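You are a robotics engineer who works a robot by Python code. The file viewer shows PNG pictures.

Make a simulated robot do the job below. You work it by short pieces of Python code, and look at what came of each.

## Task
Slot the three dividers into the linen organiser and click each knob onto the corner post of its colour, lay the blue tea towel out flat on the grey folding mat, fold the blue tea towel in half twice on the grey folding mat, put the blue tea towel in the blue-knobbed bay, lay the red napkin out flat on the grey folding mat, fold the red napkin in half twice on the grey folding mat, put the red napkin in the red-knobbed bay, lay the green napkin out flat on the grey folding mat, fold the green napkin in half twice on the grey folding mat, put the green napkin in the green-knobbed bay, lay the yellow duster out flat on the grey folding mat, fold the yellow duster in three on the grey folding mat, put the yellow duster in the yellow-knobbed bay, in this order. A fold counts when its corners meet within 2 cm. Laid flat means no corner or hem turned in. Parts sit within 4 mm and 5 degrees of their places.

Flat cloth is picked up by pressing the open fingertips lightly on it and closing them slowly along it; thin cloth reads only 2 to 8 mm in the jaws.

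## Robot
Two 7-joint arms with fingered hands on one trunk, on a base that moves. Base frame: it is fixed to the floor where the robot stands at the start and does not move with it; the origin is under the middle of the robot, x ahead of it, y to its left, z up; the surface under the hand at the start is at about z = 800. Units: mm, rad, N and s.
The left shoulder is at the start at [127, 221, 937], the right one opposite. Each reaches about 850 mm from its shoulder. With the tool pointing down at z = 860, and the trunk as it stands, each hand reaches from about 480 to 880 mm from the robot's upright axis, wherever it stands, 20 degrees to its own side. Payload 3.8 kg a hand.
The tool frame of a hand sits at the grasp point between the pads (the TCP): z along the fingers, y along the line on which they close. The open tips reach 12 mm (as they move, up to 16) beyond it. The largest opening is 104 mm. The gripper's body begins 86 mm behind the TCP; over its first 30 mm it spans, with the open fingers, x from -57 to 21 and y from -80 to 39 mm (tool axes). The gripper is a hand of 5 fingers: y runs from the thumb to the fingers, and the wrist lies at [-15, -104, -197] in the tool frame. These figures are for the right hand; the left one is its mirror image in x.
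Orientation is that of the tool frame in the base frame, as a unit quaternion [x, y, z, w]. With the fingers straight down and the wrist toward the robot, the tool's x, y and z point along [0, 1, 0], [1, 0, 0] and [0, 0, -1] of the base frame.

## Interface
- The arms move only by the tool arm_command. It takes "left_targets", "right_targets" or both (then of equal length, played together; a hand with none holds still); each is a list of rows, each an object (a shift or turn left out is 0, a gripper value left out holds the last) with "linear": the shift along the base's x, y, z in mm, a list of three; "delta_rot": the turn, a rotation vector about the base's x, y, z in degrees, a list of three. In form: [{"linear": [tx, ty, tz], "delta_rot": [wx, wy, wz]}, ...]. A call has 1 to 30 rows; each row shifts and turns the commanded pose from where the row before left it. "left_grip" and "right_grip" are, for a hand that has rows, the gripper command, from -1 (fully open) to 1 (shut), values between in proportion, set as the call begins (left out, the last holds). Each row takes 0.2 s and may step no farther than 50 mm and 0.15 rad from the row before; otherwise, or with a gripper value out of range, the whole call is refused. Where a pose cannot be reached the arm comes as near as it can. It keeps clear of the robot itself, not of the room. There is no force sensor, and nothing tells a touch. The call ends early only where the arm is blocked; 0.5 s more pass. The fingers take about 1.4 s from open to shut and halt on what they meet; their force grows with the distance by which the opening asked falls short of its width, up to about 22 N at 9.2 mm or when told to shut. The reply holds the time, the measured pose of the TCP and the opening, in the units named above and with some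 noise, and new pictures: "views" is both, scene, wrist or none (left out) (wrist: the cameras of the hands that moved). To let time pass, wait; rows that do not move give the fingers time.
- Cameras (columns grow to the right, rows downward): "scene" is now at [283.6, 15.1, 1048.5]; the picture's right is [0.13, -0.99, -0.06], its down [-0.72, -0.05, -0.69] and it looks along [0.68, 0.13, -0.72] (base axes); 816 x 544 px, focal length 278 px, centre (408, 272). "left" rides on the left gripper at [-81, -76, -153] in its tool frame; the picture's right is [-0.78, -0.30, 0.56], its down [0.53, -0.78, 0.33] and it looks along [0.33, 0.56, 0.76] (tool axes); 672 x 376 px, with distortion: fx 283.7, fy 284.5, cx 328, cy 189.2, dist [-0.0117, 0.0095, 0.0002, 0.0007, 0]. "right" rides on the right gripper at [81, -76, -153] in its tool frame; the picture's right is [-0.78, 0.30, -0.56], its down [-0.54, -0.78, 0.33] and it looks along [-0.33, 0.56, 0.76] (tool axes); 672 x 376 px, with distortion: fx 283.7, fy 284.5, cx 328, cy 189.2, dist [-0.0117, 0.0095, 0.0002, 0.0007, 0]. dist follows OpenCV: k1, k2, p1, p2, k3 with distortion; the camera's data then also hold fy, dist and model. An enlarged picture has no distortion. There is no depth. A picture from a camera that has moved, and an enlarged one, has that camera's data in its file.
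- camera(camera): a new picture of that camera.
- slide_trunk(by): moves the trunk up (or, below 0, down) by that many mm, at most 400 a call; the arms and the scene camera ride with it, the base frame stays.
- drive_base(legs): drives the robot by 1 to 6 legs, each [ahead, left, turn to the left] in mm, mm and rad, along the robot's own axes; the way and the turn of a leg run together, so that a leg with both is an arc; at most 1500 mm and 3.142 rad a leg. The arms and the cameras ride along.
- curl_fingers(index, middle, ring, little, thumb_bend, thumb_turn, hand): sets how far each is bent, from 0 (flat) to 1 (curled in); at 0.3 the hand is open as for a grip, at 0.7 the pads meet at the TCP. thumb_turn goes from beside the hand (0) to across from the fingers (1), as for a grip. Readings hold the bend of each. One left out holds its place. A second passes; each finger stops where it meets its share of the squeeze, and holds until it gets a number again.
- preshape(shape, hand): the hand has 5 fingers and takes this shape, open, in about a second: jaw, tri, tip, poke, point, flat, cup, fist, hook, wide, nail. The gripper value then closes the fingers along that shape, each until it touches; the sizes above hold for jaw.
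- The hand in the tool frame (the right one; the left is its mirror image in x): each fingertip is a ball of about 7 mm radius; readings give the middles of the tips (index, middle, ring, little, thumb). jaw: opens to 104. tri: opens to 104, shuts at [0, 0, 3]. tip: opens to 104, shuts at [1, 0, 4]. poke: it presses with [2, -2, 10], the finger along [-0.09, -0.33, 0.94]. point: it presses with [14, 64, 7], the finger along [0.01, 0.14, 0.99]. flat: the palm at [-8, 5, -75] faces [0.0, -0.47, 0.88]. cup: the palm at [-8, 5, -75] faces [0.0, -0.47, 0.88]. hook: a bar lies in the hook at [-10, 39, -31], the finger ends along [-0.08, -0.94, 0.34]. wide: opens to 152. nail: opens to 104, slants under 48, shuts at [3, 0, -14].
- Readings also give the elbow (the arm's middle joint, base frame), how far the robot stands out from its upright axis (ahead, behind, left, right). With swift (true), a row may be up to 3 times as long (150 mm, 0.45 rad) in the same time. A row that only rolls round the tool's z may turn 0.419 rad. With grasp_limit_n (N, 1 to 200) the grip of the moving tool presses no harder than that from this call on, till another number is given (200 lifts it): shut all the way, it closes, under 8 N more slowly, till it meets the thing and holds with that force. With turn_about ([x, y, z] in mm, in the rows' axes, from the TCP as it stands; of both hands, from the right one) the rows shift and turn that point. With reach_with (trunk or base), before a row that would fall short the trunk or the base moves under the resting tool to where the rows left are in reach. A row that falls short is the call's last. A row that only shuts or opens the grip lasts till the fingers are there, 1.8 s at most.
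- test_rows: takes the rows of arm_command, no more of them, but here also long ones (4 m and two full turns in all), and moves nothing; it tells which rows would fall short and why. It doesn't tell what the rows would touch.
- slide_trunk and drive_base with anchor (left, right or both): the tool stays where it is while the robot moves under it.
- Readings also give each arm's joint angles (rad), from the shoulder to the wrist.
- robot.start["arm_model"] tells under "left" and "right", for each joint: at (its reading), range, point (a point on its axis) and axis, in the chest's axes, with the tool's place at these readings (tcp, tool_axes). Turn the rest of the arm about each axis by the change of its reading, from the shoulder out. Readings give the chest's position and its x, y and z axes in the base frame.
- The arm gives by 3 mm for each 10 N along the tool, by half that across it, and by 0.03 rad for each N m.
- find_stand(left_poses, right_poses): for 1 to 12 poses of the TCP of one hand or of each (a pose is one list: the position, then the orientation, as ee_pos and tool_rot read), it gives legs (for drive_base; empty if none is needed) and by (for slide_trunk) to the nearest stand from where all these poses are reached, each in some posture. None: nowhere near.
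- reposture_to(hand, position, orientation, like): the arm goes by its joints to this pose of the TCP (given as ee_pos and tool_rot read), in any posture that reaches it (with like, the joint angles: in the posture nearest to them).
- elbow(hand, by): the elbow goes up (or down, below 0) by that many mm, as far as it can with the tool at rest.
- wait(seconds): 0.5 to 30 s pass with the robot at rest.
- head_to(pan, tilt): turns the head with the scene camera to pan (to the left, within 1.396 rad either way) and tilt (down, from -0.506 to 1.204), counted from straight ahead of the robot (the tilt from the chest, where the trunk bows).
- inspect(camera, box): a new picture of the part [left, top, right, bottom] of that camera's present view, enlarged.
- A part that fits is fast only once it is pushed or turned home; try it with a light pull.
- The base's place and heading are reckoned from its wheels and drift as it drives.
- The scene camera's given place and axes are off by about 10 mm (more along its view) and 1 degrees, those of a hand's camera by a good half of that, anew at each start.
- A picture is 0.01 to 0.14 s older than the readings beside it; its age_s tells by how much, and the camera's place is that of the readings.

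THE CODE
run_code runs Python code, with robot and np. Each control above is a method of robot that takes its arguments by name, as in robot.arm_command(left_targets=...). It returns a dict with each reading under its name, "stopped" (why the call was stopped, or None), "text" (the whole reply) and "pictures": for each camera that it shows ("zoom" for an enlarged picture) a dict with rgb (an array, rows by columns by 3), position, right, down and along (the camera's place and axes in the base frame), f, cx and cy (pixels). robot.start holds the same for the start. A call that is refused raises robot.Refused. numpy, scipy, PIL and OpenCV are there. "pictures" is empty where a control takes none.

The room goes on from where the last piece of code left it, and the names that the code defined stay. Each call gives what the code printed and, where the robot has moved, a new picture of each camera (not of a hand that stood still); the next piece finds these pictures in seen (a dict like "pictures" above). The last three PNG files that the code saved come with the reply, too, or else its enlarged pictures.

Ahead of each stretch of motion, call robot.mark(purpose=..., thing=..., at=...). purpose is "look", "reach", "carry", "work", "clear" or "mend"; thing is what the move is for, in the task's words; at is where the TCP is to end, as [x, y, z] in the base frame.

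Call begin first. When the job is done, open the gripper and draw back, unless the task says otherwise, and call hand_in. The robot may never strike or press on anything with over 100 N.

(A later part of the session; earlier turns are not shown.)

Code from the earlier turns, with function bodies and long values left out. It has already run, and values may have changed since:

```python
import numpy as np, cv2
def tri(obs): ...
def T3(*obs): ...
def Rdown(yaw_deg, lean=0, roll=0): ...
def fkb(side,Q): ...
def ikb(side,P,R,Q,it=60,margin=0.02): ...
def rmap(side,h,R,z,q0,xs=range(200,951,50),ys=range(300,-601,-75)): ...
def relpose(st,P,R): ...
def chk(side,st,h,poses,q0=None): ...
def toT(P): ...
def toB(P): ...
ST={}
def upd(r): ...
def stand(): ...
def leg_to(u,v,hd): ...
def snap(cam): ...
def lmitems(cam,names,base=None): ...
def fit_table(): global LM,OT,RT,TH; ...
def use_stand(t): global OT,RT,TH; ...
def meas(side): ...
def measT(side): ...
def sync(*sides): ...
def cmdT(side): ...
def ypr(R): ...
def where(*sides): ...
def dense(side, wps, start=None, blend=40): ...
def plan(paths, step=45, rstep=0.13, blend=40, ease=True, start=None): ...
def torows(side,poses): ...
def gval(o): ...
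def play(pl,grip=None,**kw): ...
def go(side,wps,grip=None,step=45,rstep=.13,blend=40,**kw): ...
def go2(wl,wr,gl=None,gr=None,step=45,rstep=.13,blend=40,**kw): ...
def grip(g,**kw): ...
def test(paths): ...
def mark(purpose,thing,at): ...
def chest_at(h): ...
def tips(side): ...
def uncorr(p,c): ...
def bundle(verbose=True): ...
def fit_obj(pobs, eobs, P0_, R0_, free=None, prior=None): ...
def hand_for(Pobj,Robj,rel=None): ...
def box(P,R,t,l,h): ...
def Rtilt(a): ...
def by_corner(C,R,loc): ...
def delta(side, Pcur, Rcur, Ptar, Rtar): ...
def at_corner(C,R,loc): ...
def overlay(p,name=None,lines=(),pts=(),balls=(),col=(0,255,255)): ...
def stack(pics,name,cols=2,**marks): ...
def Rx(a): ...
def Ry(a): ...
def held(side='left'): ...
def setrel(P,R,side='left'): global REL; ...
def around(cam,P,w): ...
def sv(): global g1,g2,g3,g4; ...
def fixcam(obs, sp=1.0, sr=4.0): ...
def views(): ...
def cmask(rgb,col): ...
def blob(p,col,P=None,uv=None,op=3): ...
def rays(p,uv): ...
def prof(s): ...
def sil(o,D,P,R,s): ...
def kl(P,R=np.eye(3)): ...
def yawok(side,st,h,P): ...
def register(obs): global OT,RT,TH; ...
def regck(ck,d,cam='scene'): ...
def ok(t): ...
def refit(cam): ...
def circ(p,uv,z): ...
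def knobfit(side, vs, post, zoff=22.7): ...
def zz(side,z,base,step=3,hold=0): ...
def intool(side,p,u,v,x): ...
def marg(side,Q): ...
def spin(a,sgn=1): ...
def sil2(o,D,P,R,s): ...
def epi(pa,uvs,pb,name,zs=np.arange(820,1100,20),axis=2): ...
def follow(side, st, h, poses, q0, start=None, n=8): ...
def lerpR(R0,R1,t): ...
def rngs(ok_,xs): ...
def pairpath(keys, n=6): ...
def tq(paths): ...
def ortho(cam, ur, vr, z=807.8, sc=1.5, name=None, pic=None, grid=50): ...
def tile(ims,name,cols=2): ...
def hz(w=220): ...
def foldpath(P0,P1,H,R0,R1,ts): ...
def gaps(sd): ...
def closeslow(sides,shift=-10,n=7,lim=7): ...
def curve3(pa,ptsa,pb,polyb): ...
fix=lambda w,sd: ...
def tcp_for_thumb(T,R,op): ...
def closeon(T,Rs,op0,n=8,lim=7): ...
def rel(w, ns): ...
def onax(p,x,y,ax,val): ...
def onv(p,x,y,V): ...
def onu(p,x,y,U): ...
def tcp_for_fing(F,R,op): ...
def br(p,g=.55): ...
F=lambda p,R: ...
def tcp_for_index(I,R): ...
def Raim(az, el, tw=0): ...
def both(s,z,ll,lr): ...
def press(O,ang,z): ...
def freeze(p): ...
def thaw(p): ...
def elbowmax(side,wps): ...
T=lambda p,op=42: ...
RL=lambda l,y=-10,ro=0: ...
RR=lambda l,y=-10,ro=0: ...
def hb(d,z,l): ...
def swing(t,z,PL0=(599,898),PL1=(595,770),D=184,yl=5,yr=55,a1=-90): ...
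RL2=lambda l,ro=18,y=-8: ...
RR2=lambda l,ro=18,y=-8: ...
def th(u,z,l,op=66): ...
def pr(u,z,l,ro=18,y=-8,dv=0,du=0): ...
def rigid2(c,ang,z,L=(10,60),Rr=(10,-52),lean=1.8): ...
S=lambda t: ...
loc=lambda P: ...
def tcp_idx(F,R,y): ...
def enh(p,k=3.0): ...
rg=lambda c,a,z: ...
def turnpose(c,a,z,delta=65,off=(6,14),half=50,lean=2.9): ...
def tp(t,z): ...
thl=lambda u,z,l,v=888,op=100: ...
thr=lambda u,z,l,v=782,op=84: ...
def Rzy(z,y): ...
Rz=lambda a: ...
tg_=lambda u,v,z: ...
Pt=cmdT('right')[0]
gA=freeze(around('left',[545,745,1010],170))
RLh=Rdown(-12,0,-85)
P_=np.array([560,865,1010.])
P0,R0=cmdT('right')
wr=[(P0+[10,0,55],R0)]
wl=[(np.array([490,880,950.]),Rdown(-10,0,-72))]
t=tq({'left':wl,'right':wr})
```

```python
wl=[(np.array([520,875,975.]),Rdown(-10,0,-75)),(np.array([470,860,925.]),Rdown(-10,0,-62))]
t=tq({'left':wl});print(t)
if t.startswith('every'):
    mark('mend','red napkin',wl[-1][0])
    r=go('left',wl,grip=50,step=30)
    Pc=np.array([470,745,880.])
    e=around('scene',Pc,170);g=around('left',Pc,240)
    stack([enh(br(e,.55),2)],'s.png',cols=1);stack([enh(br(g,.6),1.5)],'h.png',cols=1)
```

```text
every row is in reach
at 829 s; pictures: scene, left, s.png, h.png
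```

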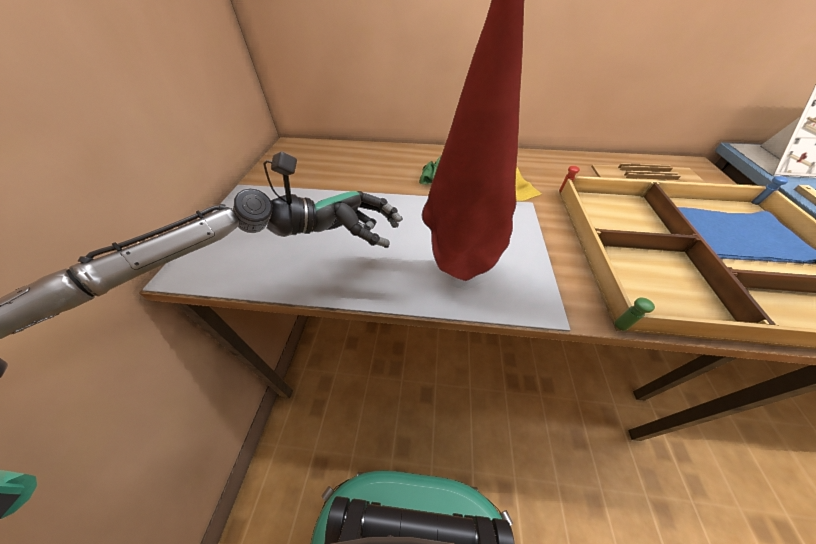

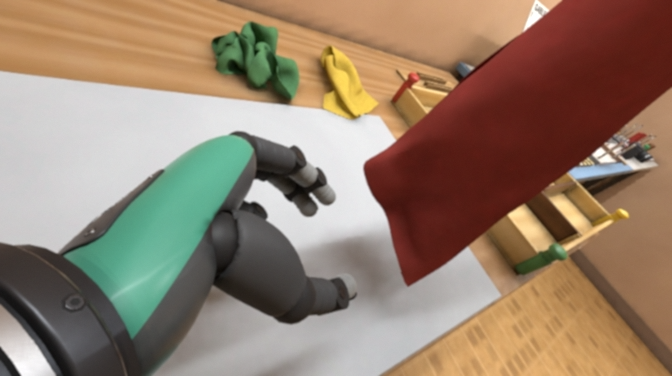

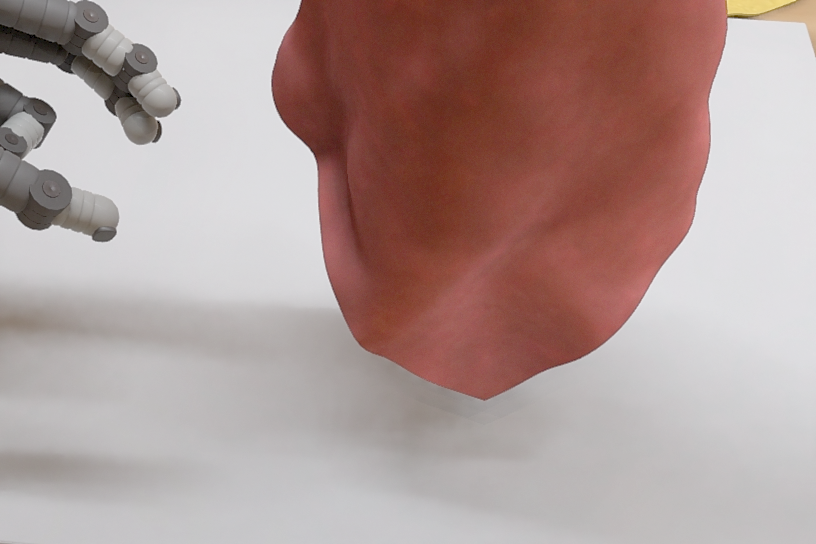

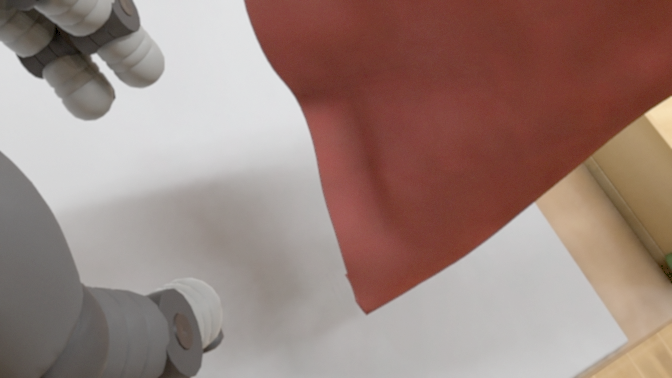

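```python
print('c3',T3((e,485,400),(g,367,314)),T3((e,485,400),(g,346,274)))
C=curve3(e,[(450,388),(420,377),(385,358),(362,347),(340,310),(325,260),(319,200),(316,155),(290,128),(274,90)],g,[(367,314),(356,300),(346,274),(335,230),(322,180),(312,135),(298,100),(270,65),(245,0)])
```

```text
c3 (array([434.44, 712.45, 838.  ]), [5.8, 5.8]) (array([449.51, 707.07, 827.09]), [0.2, 0.2])
(450, 388) [  0. 350. 285.] [442.6 723.8 841.9]
(420, 377) [  0. 354. 296.] [436.9 737.6 854.3]
(385, 358) [  0. 358. 303.] [432.5 753.2 869.4]
(362, 347) [  0. 365. 311.] [428.4 763.  879.6]
(340, 310) [  0. 348. 279.] [438.3 772.7 889.1]
(325, 260) [  0. 334. 228.] [452.4 780.1 901.7]
(319, 200) [  0. 316. 154.] [473.  784.3 914. ]
(316, 155) [  0. 291.  91.] [492.9 786.9 919.8]
(290, 128) [  0. 270.  65.] [499.  798.1 927.5]
(274, 90) [  0. 252.  19.] [510.  805.7 937.1]
at 829 s; pictures: none, as the robot has not moved
```

```python
Rg=Rdown(20,0,-83);G=np.array([437,729,863.])
w=[(G-70*Rg[:,2]+[0,0,-2],Rg),(G,Rg)]
t=tq({'left':w});print(t, G+Rg@np.array([15,-104,-197]),G+Rg@np.array([58,0,-100]))
if t.startswith('every'):
    mark('mend','red napkin',G)
    r=go('left',w,grip=38,step=20,blend=25)
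    g=around('left',G,160);e=around('scene',G,140)
    stack([enh(br(e,.55),1.5)],'s.png',cols=1);stack([enh(br(g,.6),1.5)],'h.png',cols=1)
```

```text
every row is in reach [271.77 878.89 872.12] [400.64 828.91 817.62]
at 832 s; pictures: scene, left, s.png, h.png
```

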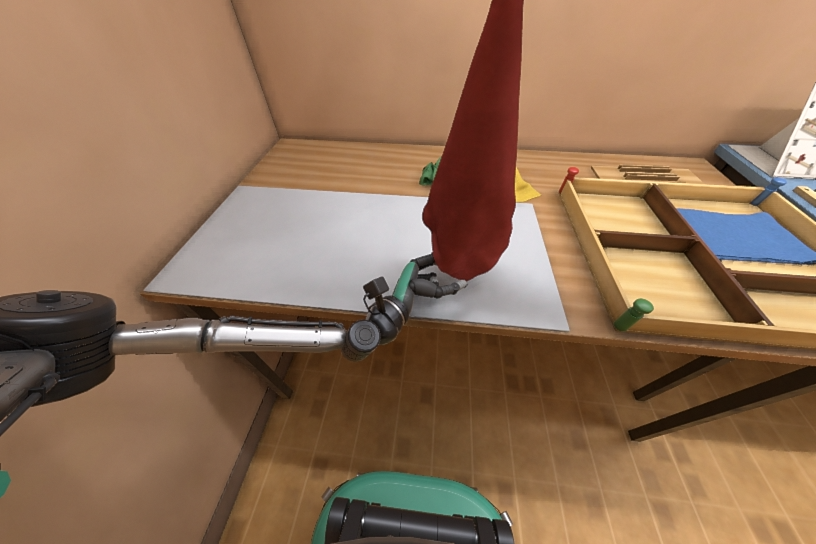

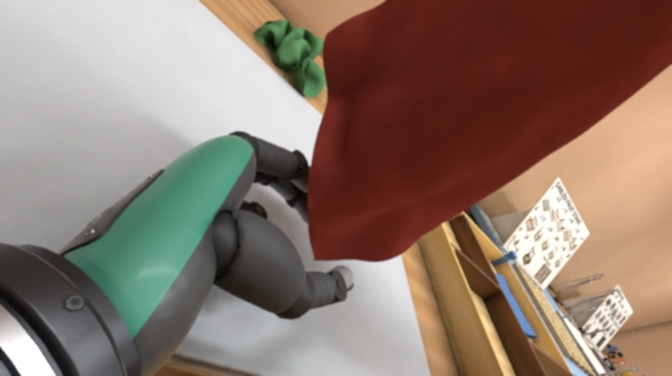

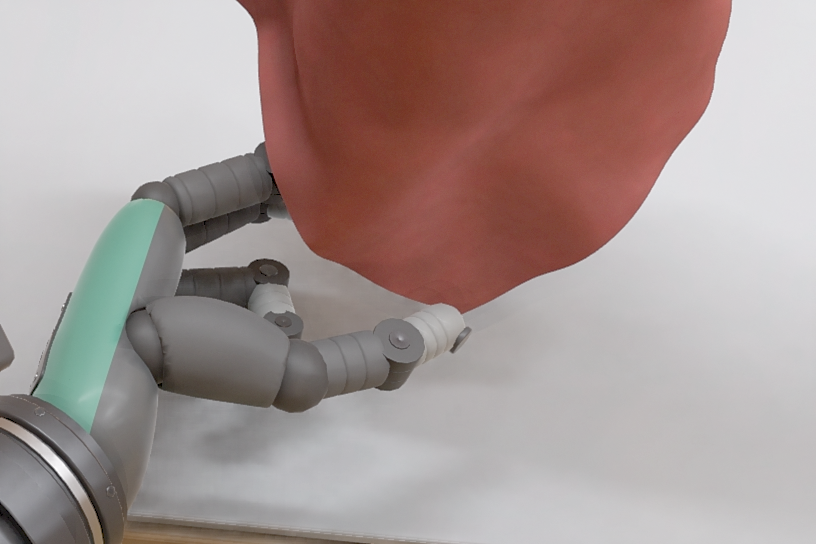

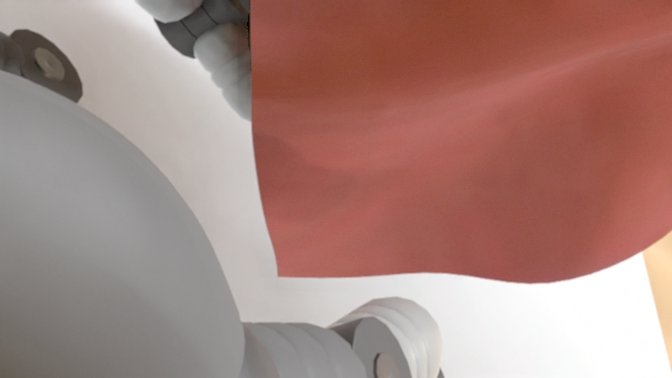

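```python
P0,R0=cmdT('left')
r=play({'left':[(P0+[0,-2,3],R0)]*8},{'left':0},grasp_limit_n=12)
print(gaps('left'))
Pl,Rl=cmdT('left');Pr,Rr=cmdT('right');print(np.linalg.norm(Pl-Pr))
keys=[([440,850,915],Rdown(10,0,-55),[470,650,1245],Rdown(95,25,0)),([440,950,1075],Rdown(0,0,-15),[440,560,1090],Rdown(60,35,25))]
wl,wr=pairpath(keys,n=4)
print([np.linalg.norm(np.array(k[0])-k[2]) for k in keys])
t=tq({'left':wl,'right':wr});print(t,elbowmax('left',wl))
```

```text
[14.9 13.7]
407.47269847193445
[np.float64(387.0400496072726), np.float64(390.2883549377306)]
left hand would fall short: row 5, 6, 7, 8 (row 5: joint 3, 5 at its end (1 is at the shoulder); short by 44.0 mm and 0.175 rad; another posture of the arm reaches the la [407. 433. 453. 459. 452. 465. 471. 475. 469. 458. 452.]
at 834 s; pictures: scene, left
```

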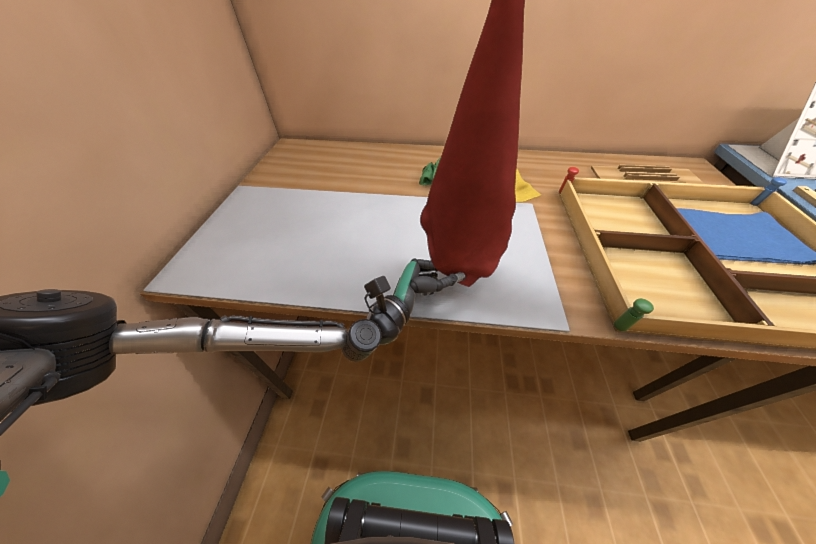

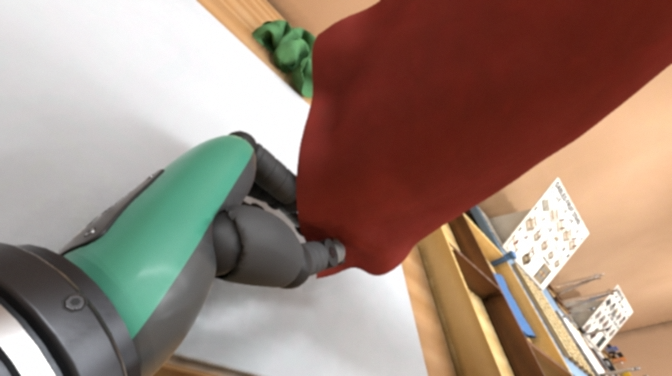

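```python
print(np.round(ST['left_joints'],2) if 'left_joints' in ST else [k for k in ST if 'joint' in k], [j['range'] for j in robot.start['arm_model']['left']['joints']] if 'joints' in robot.start['arm_model']['left'] else robot.start['arm_model']['left'].keys())
for u_,yw,l,ro,zl in [(500,0,0,-15,1075),(500,0,0,-35,1075),(480,-10,15,-35,1075),(520,0,10,-25,1060),(470,-20,0,-45,1075)]:
    keys=[([(440+u_)/2,850,915],Rdown(5,l/2,-60),[490,650,1250],Rdown(95,25,0)),([u_,950,zl],Rdown(yw,l,ro),[u_,555,1090],Rdown(60,35,25))]
    wl,wr=pairpath(keys,n=4);print(u_,yw,l,ro,tq({'left':wl,'right':wr})[:140])
```

```text
['left_joint angles', 'right_joint angles', "left joints allow a turn about the tool's z of", "right joints allow a turn about the tool's z of"] dict_keys(['at', 'range', 'point', 'axis', 'slides', 'tcp', 'tool_axes'])
500 0 0 -15 left hand would fall short: row 5, 6, 7, 8 (row 5: joint 3, 5 at its end (1 is at the shoulder); short by 11.0 mm and 0.052 rad; another pos
500 0 0 -35 left hand would fall short: row 6 (row 6: joint 3, 5 at its end (1 is at the shoulder); short by 40.0 mm and 0.087 rad; another posture of t
480 -10 15 -35 every row is in reach
520 0 10 -25 left hand would fall short: row 6, 7, 8 (row 6: joint 3, 5 at its end (1 is at the shoulder); short by 30.0 mm and 0.087 rad; another postur
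470 -20 0 -45 every row is in reach
at 838 s; pictures: scene
```

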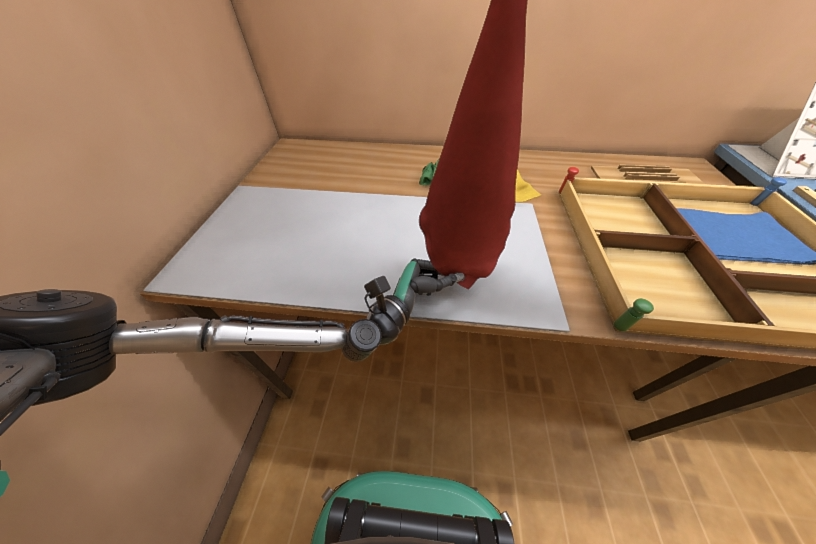

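```python
print(np.round(ST['left_joint angles'],2),robot.start['arm_model']['left']['range'])
keys=[([458,850,915],Rdown(5,5,-60),[490,650,1250],Rdown(95,25,0)),([475,945,1070],Rdown(-15,10,-38),[475,552,1085],Rdown(60,35,25))]
wl,wr=pairpath(keys,n=4);t=tq({'left':wl,'right':wr});print(t)
if t.startswith('every'):
    mark('mend','red napkin',keys[-1][0])
    r=go2(wl,wr,step=28,blend=25)
    r=upd(robot.wait(seconds=1.0))
    print(gaps('left'),gaps('right'),np.round(ST['left_joint angles'],2))
    e=around('scene',[475,750,960],480);stack([br(e,.55)],'s.png',cols=1)
    stack([br(snap('left'),.6),br(snap('right'),.6)],'h.png')
```

```text
[ 1.12  0.74 -1.74  1.9   2.3   0.75  0.35] [[-1.15192, 2.96706], [-0.40143, 2.56563], [-2.56563, 2.56563], [0.03491, 2.51327], [-2.86234, 2.86234], [-2.00713, 2.00713], [-3.00197, 3.00197]]
every row is in reach
[13.3 12.4] [10.3  8.1] [ 2.3   1.23 -2.1   1.85  2.19 -0.61  0.29]
at 847 s; pictures: scene, right, left, s.png, h.png
```

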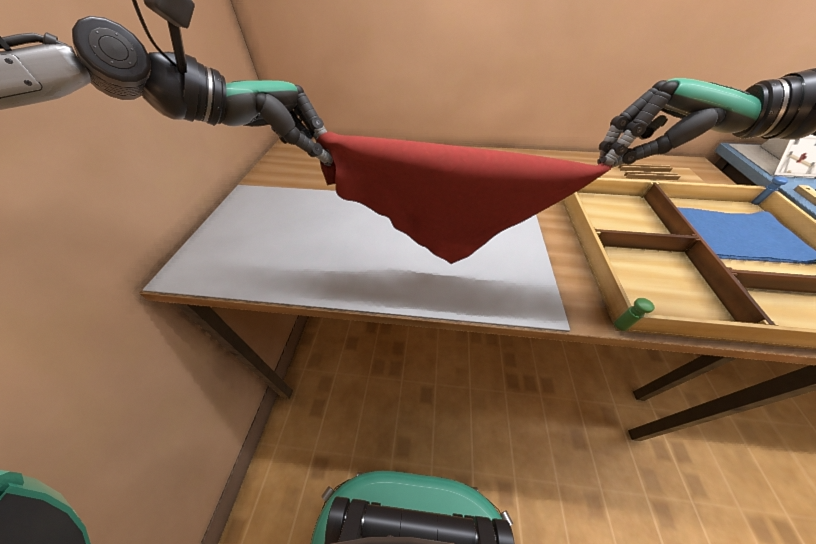

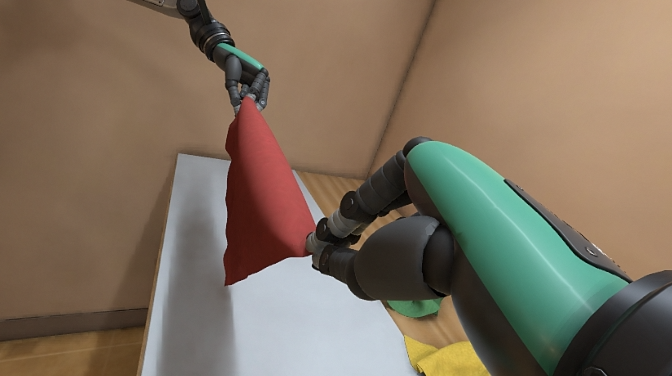

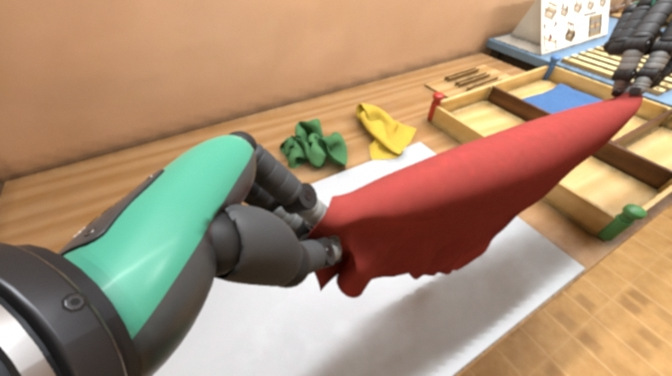

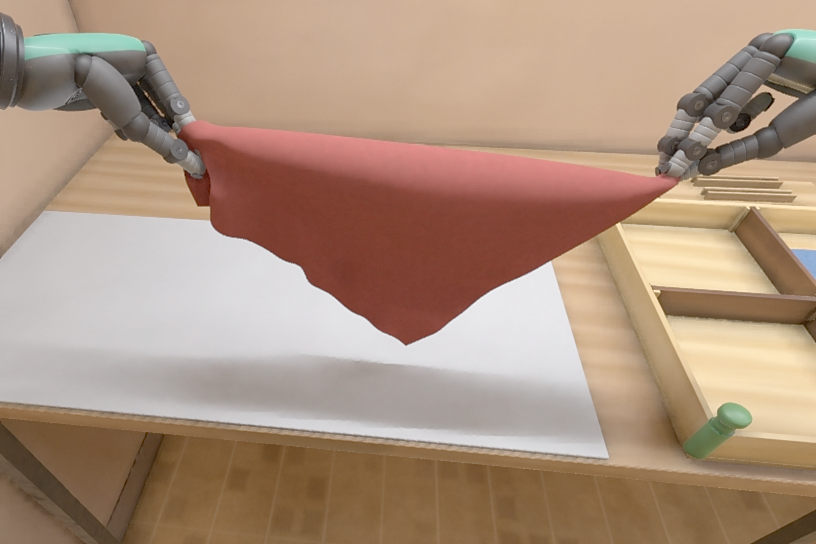

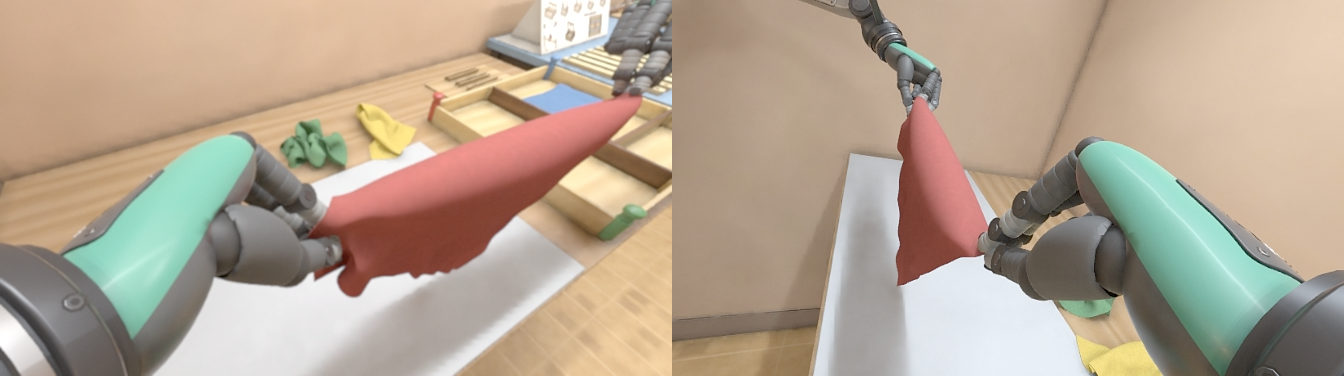

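```python
c4=T3((e,408,344),(snap('right'),228,285));print(c4)
def dk(u,z,Rl_,Rr_,half=196,vc=750): return ([u,vc+half,z],Rl_,[u,vc-half,z+10],Rr_)
RlA=Rdown(-30,5,-35);RrA=Rdown(60,30,25)
keys=[dk(400,1060,RlA,RrA),dk(372,1015,RlA,RrA),dk(400,985,RlA,RrA),dk(490,930,RlA,RrA),dk(545,860,Rdown(-30,0,-30),Rdown(60,25,25))]
wl,wr=pairpath(keys,n=1);print(tq({'left':wl,'right':wr}))
```

```text
(array([462.01, 740.7 , 867.28]), [1.7, 1.7])
every row is in reach
at 851 s; pictures: scene
```

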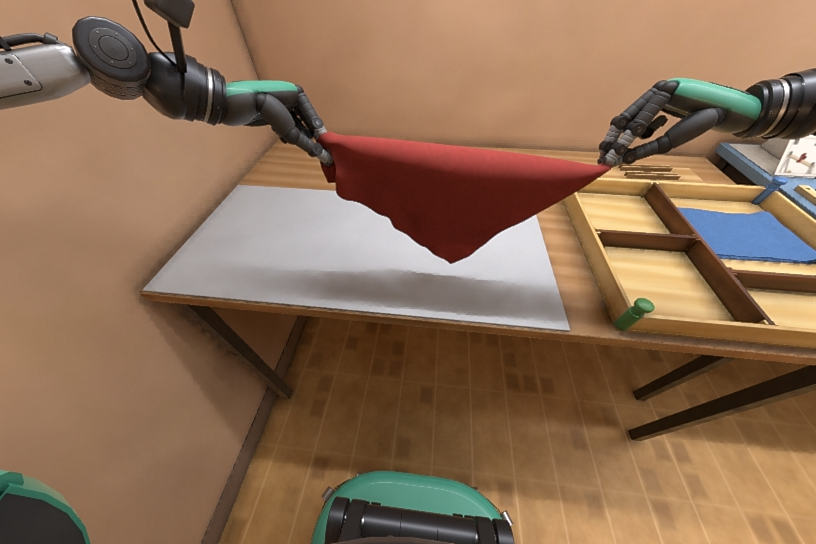

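```python
def dk(u,z,Rl_,Rr_,half=196,vc=765,dz=10): return ([u,vc+half,z],Rl_,[u,vc-half,z+dz],Rr_)
keys=[dk(385,1055,RlA,RrA),dk(356,1000,RlA,RrA),dk(366,978,RlA,RrA),dk(420,955,RlA,RrA),dk(475,905,RlA,RrA,dz=20),dk(500,855,Rdown(-30,0,-30),Rdown(60,25,25),half=190,dz=35)]
wl,wr=pairpath(keys,n=1);t=tq({'left':wl,'right':wr});print(t,wr[-1][0]+wr[-1][1]@np.array([-15,-104,-197]))
if t.startswith('every'):
    mark('mend','red napkin',keys[-1][0])
    r=go2(wl[:3],wr[:3],step=20,blend=15)
    e1_=around('scene',[350,760,800],200)
    r=go2(wl[3:],wr[3:],step=20,blend=20)
    print(gaps('left'),gaps('right'))
    e=around('scene',[400,760,820],330);stack([br(e1_,.55),br(e,.55)],'s.png',cols=2)
```

```text
every row is in reach [ 500.36  381.92 1002.12]
[13.3 12.4] [9.5 8.4]
at 860 s; pictures: scene, right, left, s.png
```

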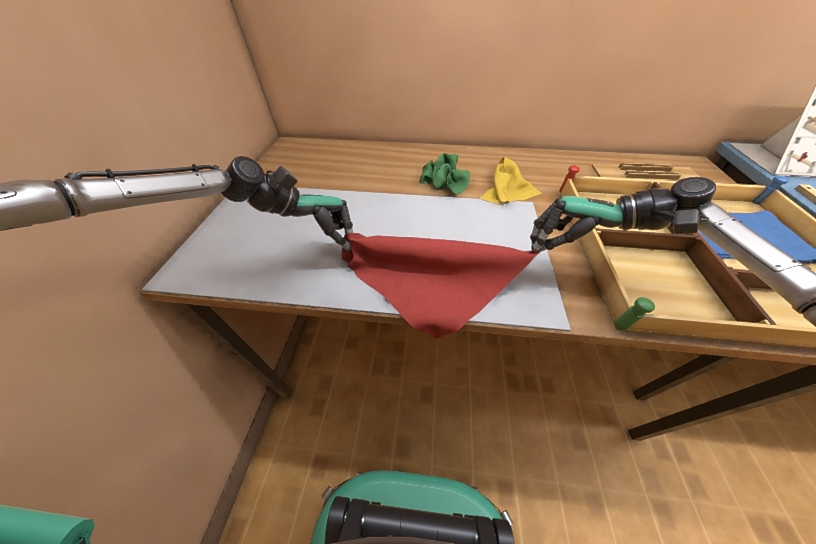

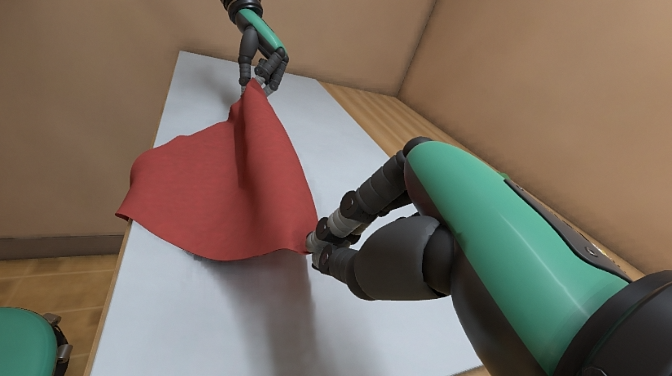

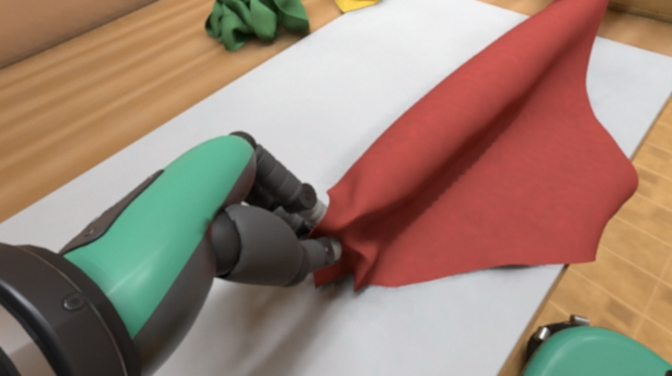

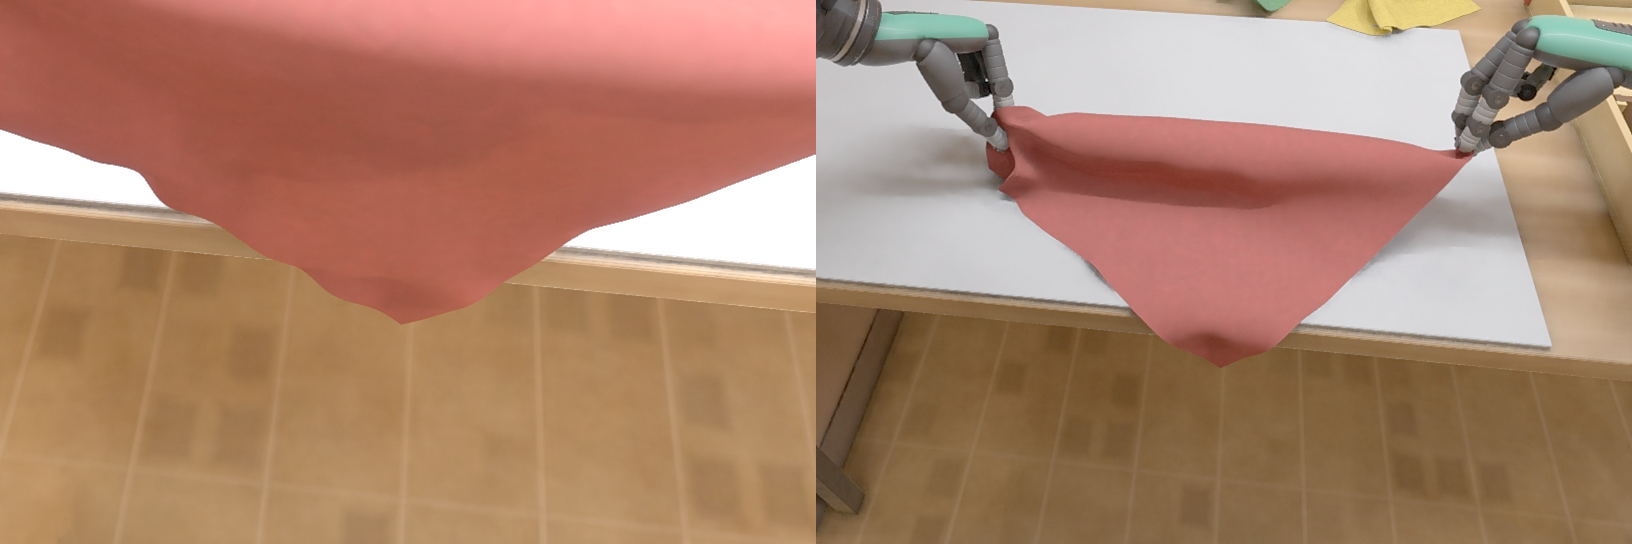

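```python
pL=snap('left');pR=snap('right')
Pc=T3((e,1221-816,367),(pL,595,262),(pR,115,215));print(Pc);Pc=Pc[0]
h_=around('right',Pc+[10,0,15],160);g=around('left',Pc+[10,0,15],160)
stack([enh(br(g,.7),2),enh(br(h_,.7),2),br(around('right',cmdT('right')[0],70),.6)],'h.png')
```

```text
(array([340.77, 765.32, 756.45]), [12.1, 11.1, 2.6])
at 865 s; pictures: h.png
```

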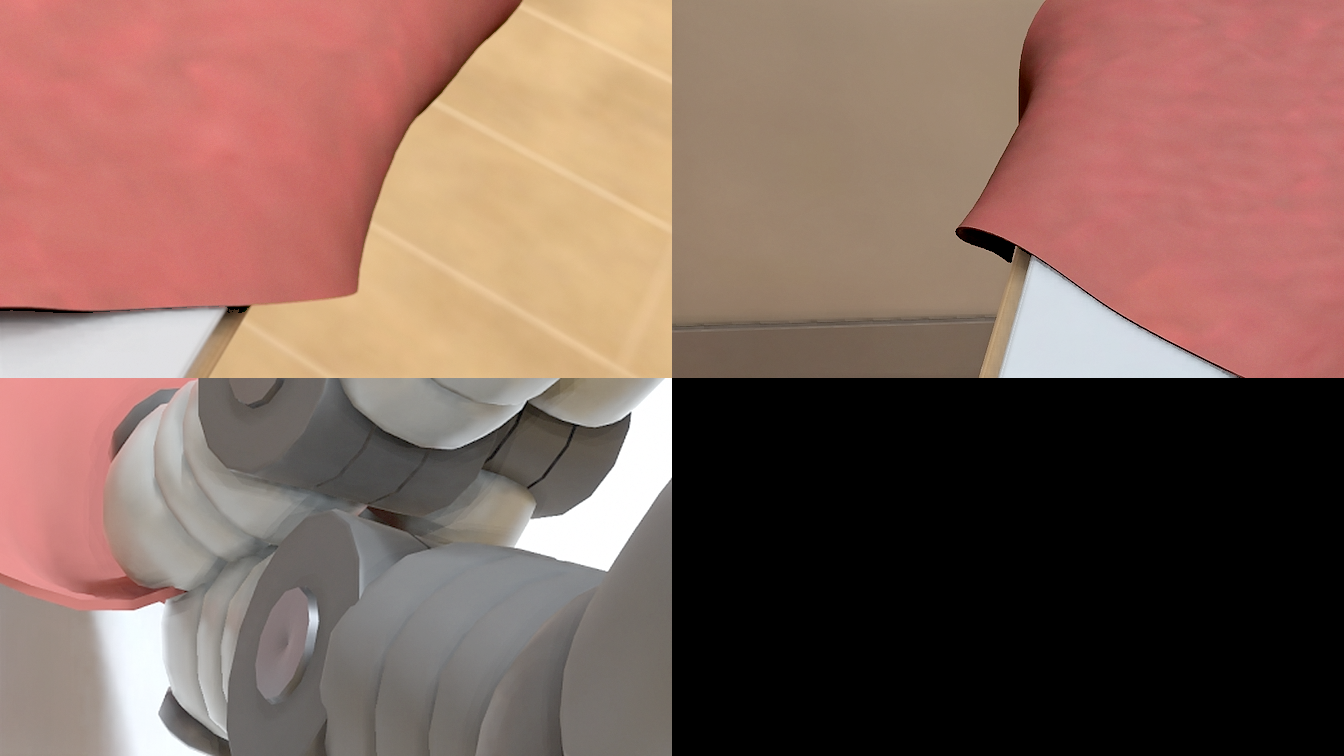

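```python
Pl,Rl=cmdT('left');Pr,Rr=cmdT('right')
r=go2([(Pl+[38,0,-12],Rl)],[(Pr+[38,0,-5],Rr)],step=12)
e=around('scene',[345,760,795],130);h_=around('right',[345,760,795],160);g=around('left',[345,760,795],160)
stack([enh(br(e,.6),2)],'s.png',cols=1);stack([enh(br(g,.7),2),enh(br(h_,.7),2)],'h.png')
```

```text
at 870 s; pictures: scene, right, left, s.png, h.png
```

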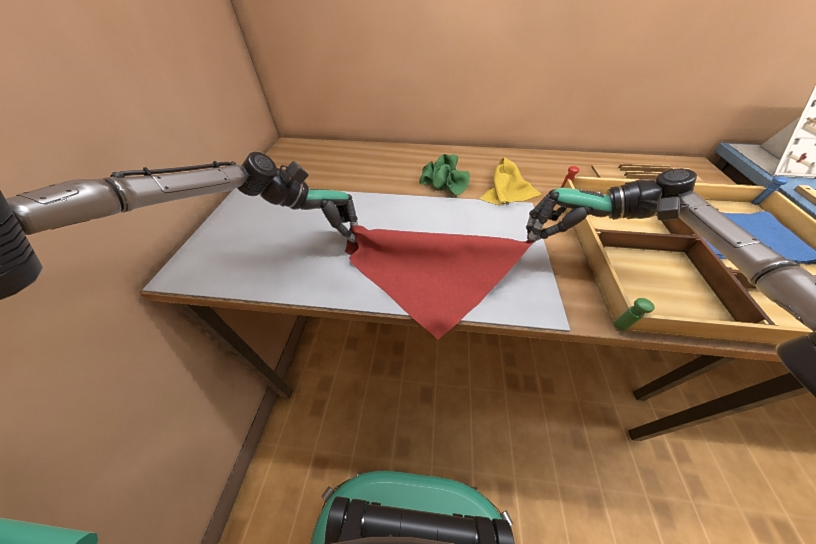

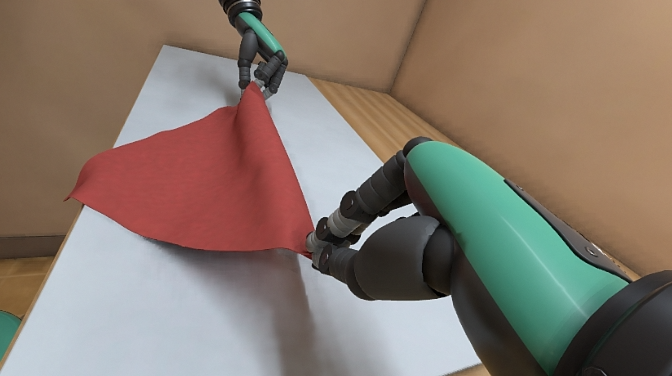

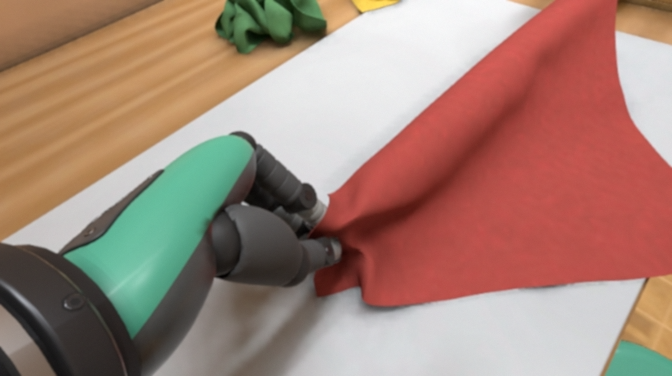

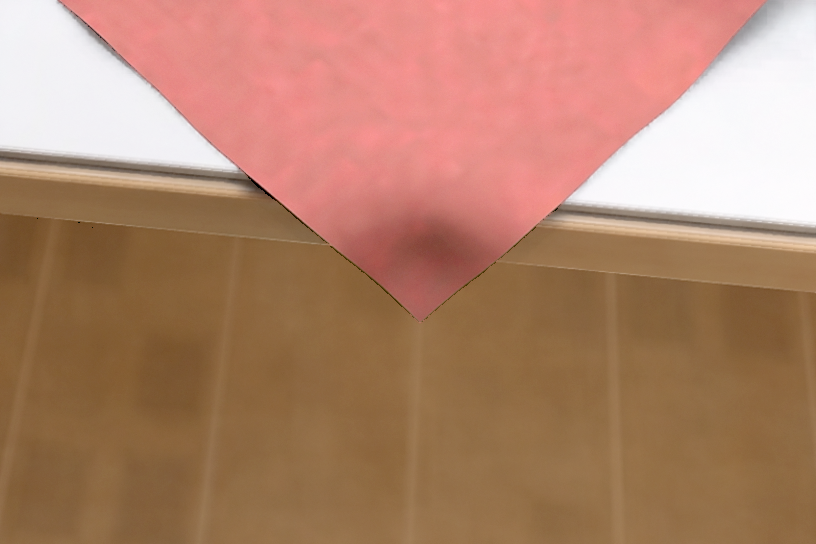

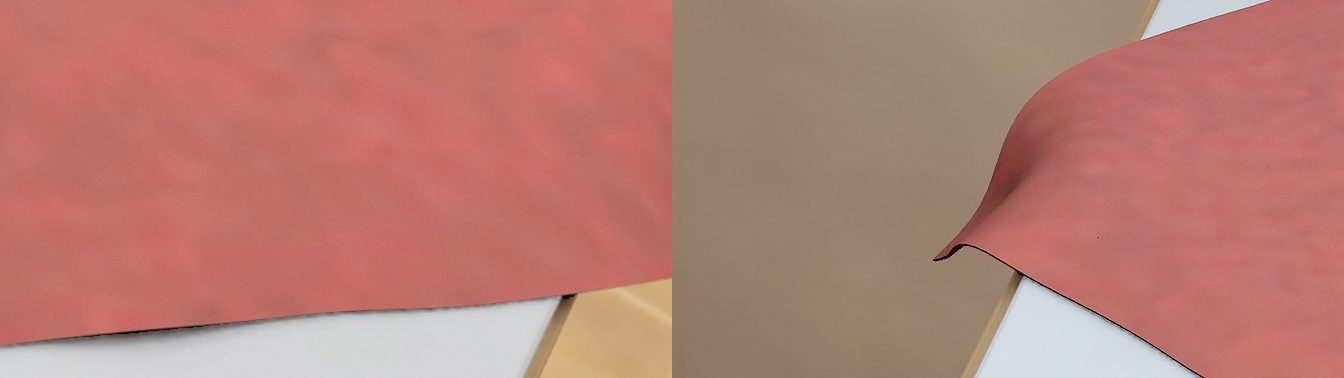

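```python
c4=T3((e,421,321),(h_,933-672,260));print(c4);c4=c4[0]
Pl,Rl=cmdT('left')
Rs=lambda l:Rdown(20,l,-8)
ts=lambda u,v,z,l,op=66:(tcp_for_thumb([u,v,z],Rs(l),op),Rs(l))
w0=[(Pl+[0,2,0],Rl),(Pl+[0,8,4],Rl),(Pl+[0,20,16],Rl),(Pl+[-5,35,35],Rl)]
w=[(np.array([430,930,890.]),Rdown(-5,18,-22)),ts(300,800,815,36),ts(310,755,760,46),ts(351,c4[1]-1,760,46)]
w2=[ts(352,c4[1]-1,775,45),ts(349,c4[1]-1,790,42),ts(349,c4[1]-1,805,36),ts(350,c4[1]-1,815,30)]
t=tq({'left':w0+w+w2});print(t)
if t.startswith('every'):
    mark('mend','red napkin',w2[-1][0])
    r=play({'left':w0},{'left':66},grasp_limit_n=200)
    r=go('left',w[:3],step=35,blend=25)
    e=around('scene',[345,760,795],130);h_=around('right',[345,760,795],160);g=around('left',[345,760,795],160)
    stack([enh(br(e,.6),2)],'s.png',cols=1);stack([br(g,.7),br(h_,.7)],'h.png')
```

```text
(array([338.76, 755.49, 777.94]), [0.6, 0.6])
every row is in reach
at 879 s; pictures: scene, left, s.png, h.png
```

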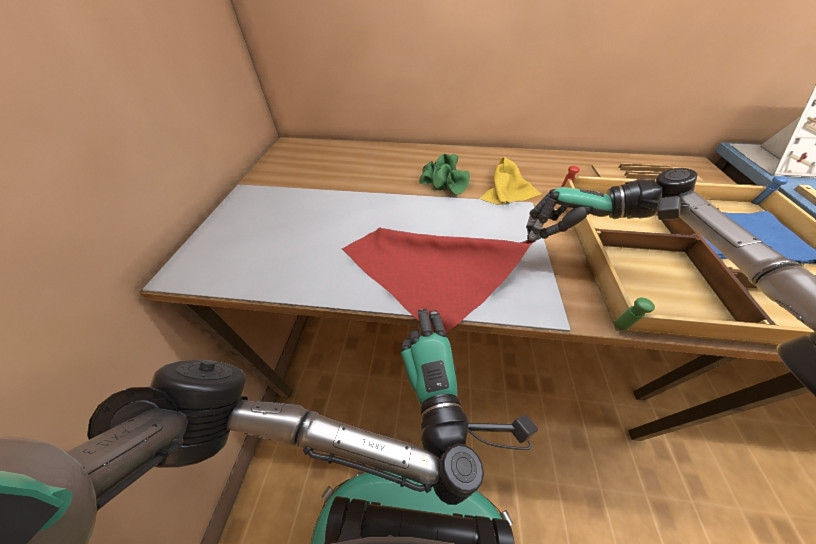

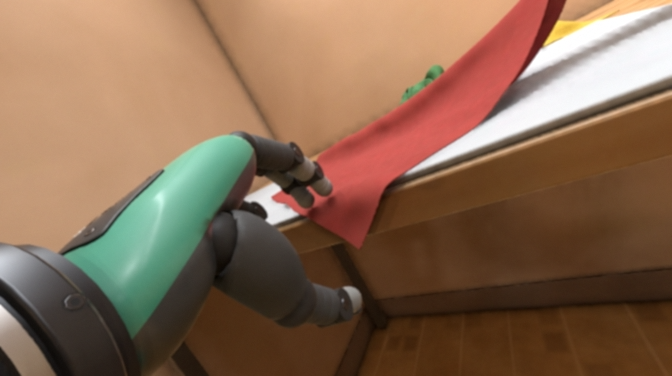

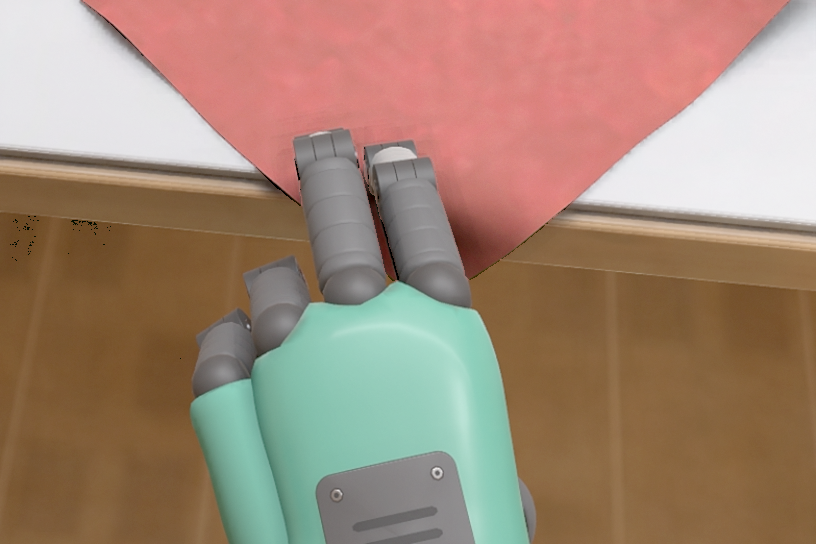

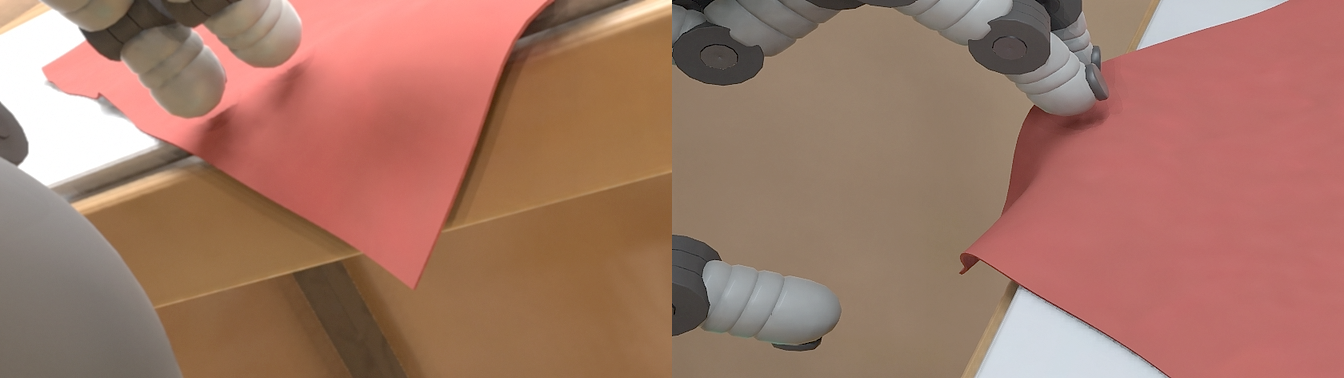

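```python
c4=T3((g,416,289),(h_,963-672,272));print(c4);c4=c4[0];v_=c4[1]
w=[ts(322,v_,759,51,78),ts(338,v_,759,54,78),ts(353,v_,760,54,78),ts(353.5,v_,768,53,78),ts(352.5,v_,777,51,78),ts(349,v_,787,48,78),ts(346,v_,797,44,78),ts(345,v_,807,38,78)]
r=play({'left':w},{'left':78})
h_=around('right',[340,757,805],140);g=around('left',[340,757,805],140)
stack([br(g,.7),br(h_,.7)],'h.png');print(toT(tips('left'))[[0,1,4]])
```

```text
(array([343.45, 754.84, 774.88]), [0.3, 0.3])
[[414.02 776.17 865.88]
 [409.23 793.18 863.7 ]
 [342.71 755.42 808.86]]
at 881 s; pictures: scene, left, h.png
```

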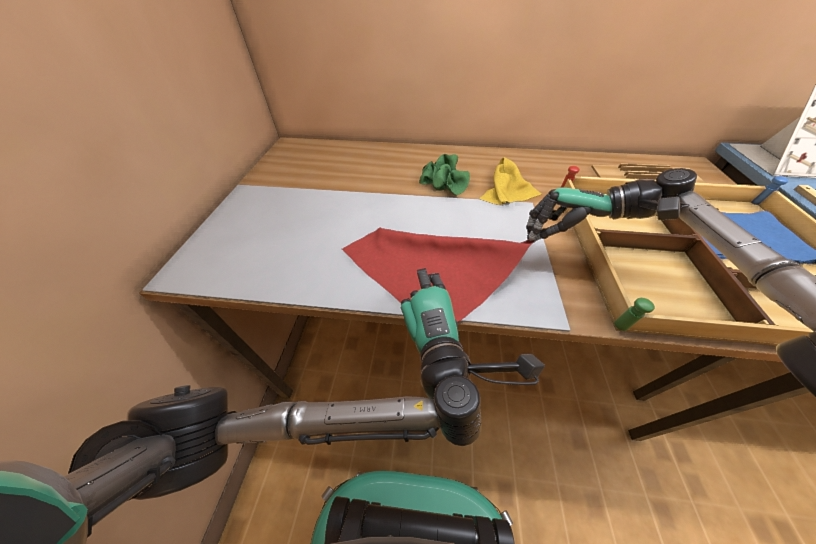

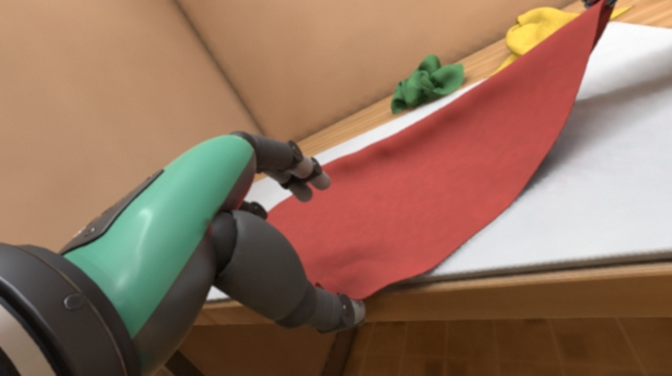

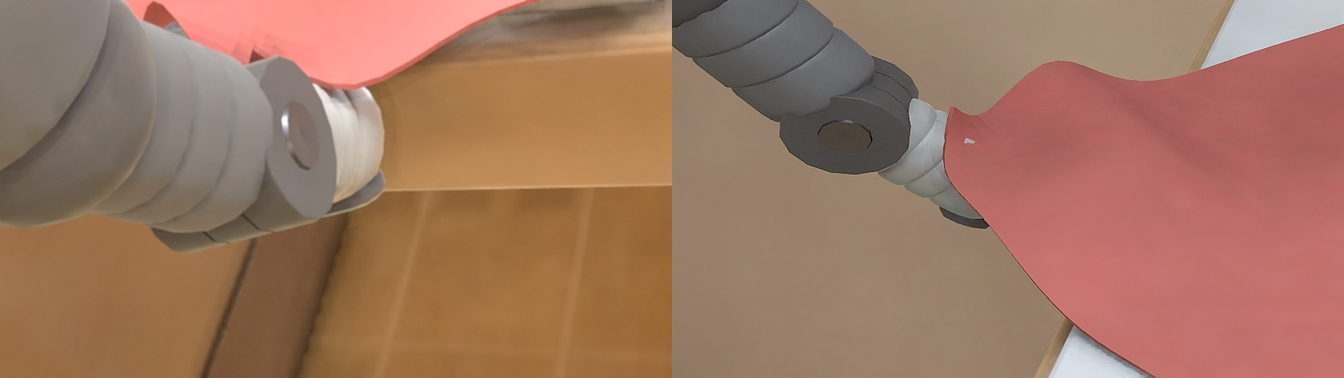

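```python
r=play({'left':[ts(349,v_+1,806,38,74),ts(353,v_+2,806,37,68),ts(354,v_+2,808,35,66)]},{'left':66})
h1=around('right',[345,757,812],140)
r=closeon({'left':[356,v_+2,812]},{'left':Rs(33)},66,n=8,lim=12)
r=play({'left':[cmdT('left')]*3})
print(gaps('left'),cmdT('left')[0])
h_=around('right',[350,757,815],140);g=around('left',[355,757,815],140)
stack([br(h1,.7),br(h_,.7),br(g,.7)],'h.png')
```

```text
[11.6 12. ] [360.41 758.85 818.33]
at 886 s; pictures: scene, left, h.png
```

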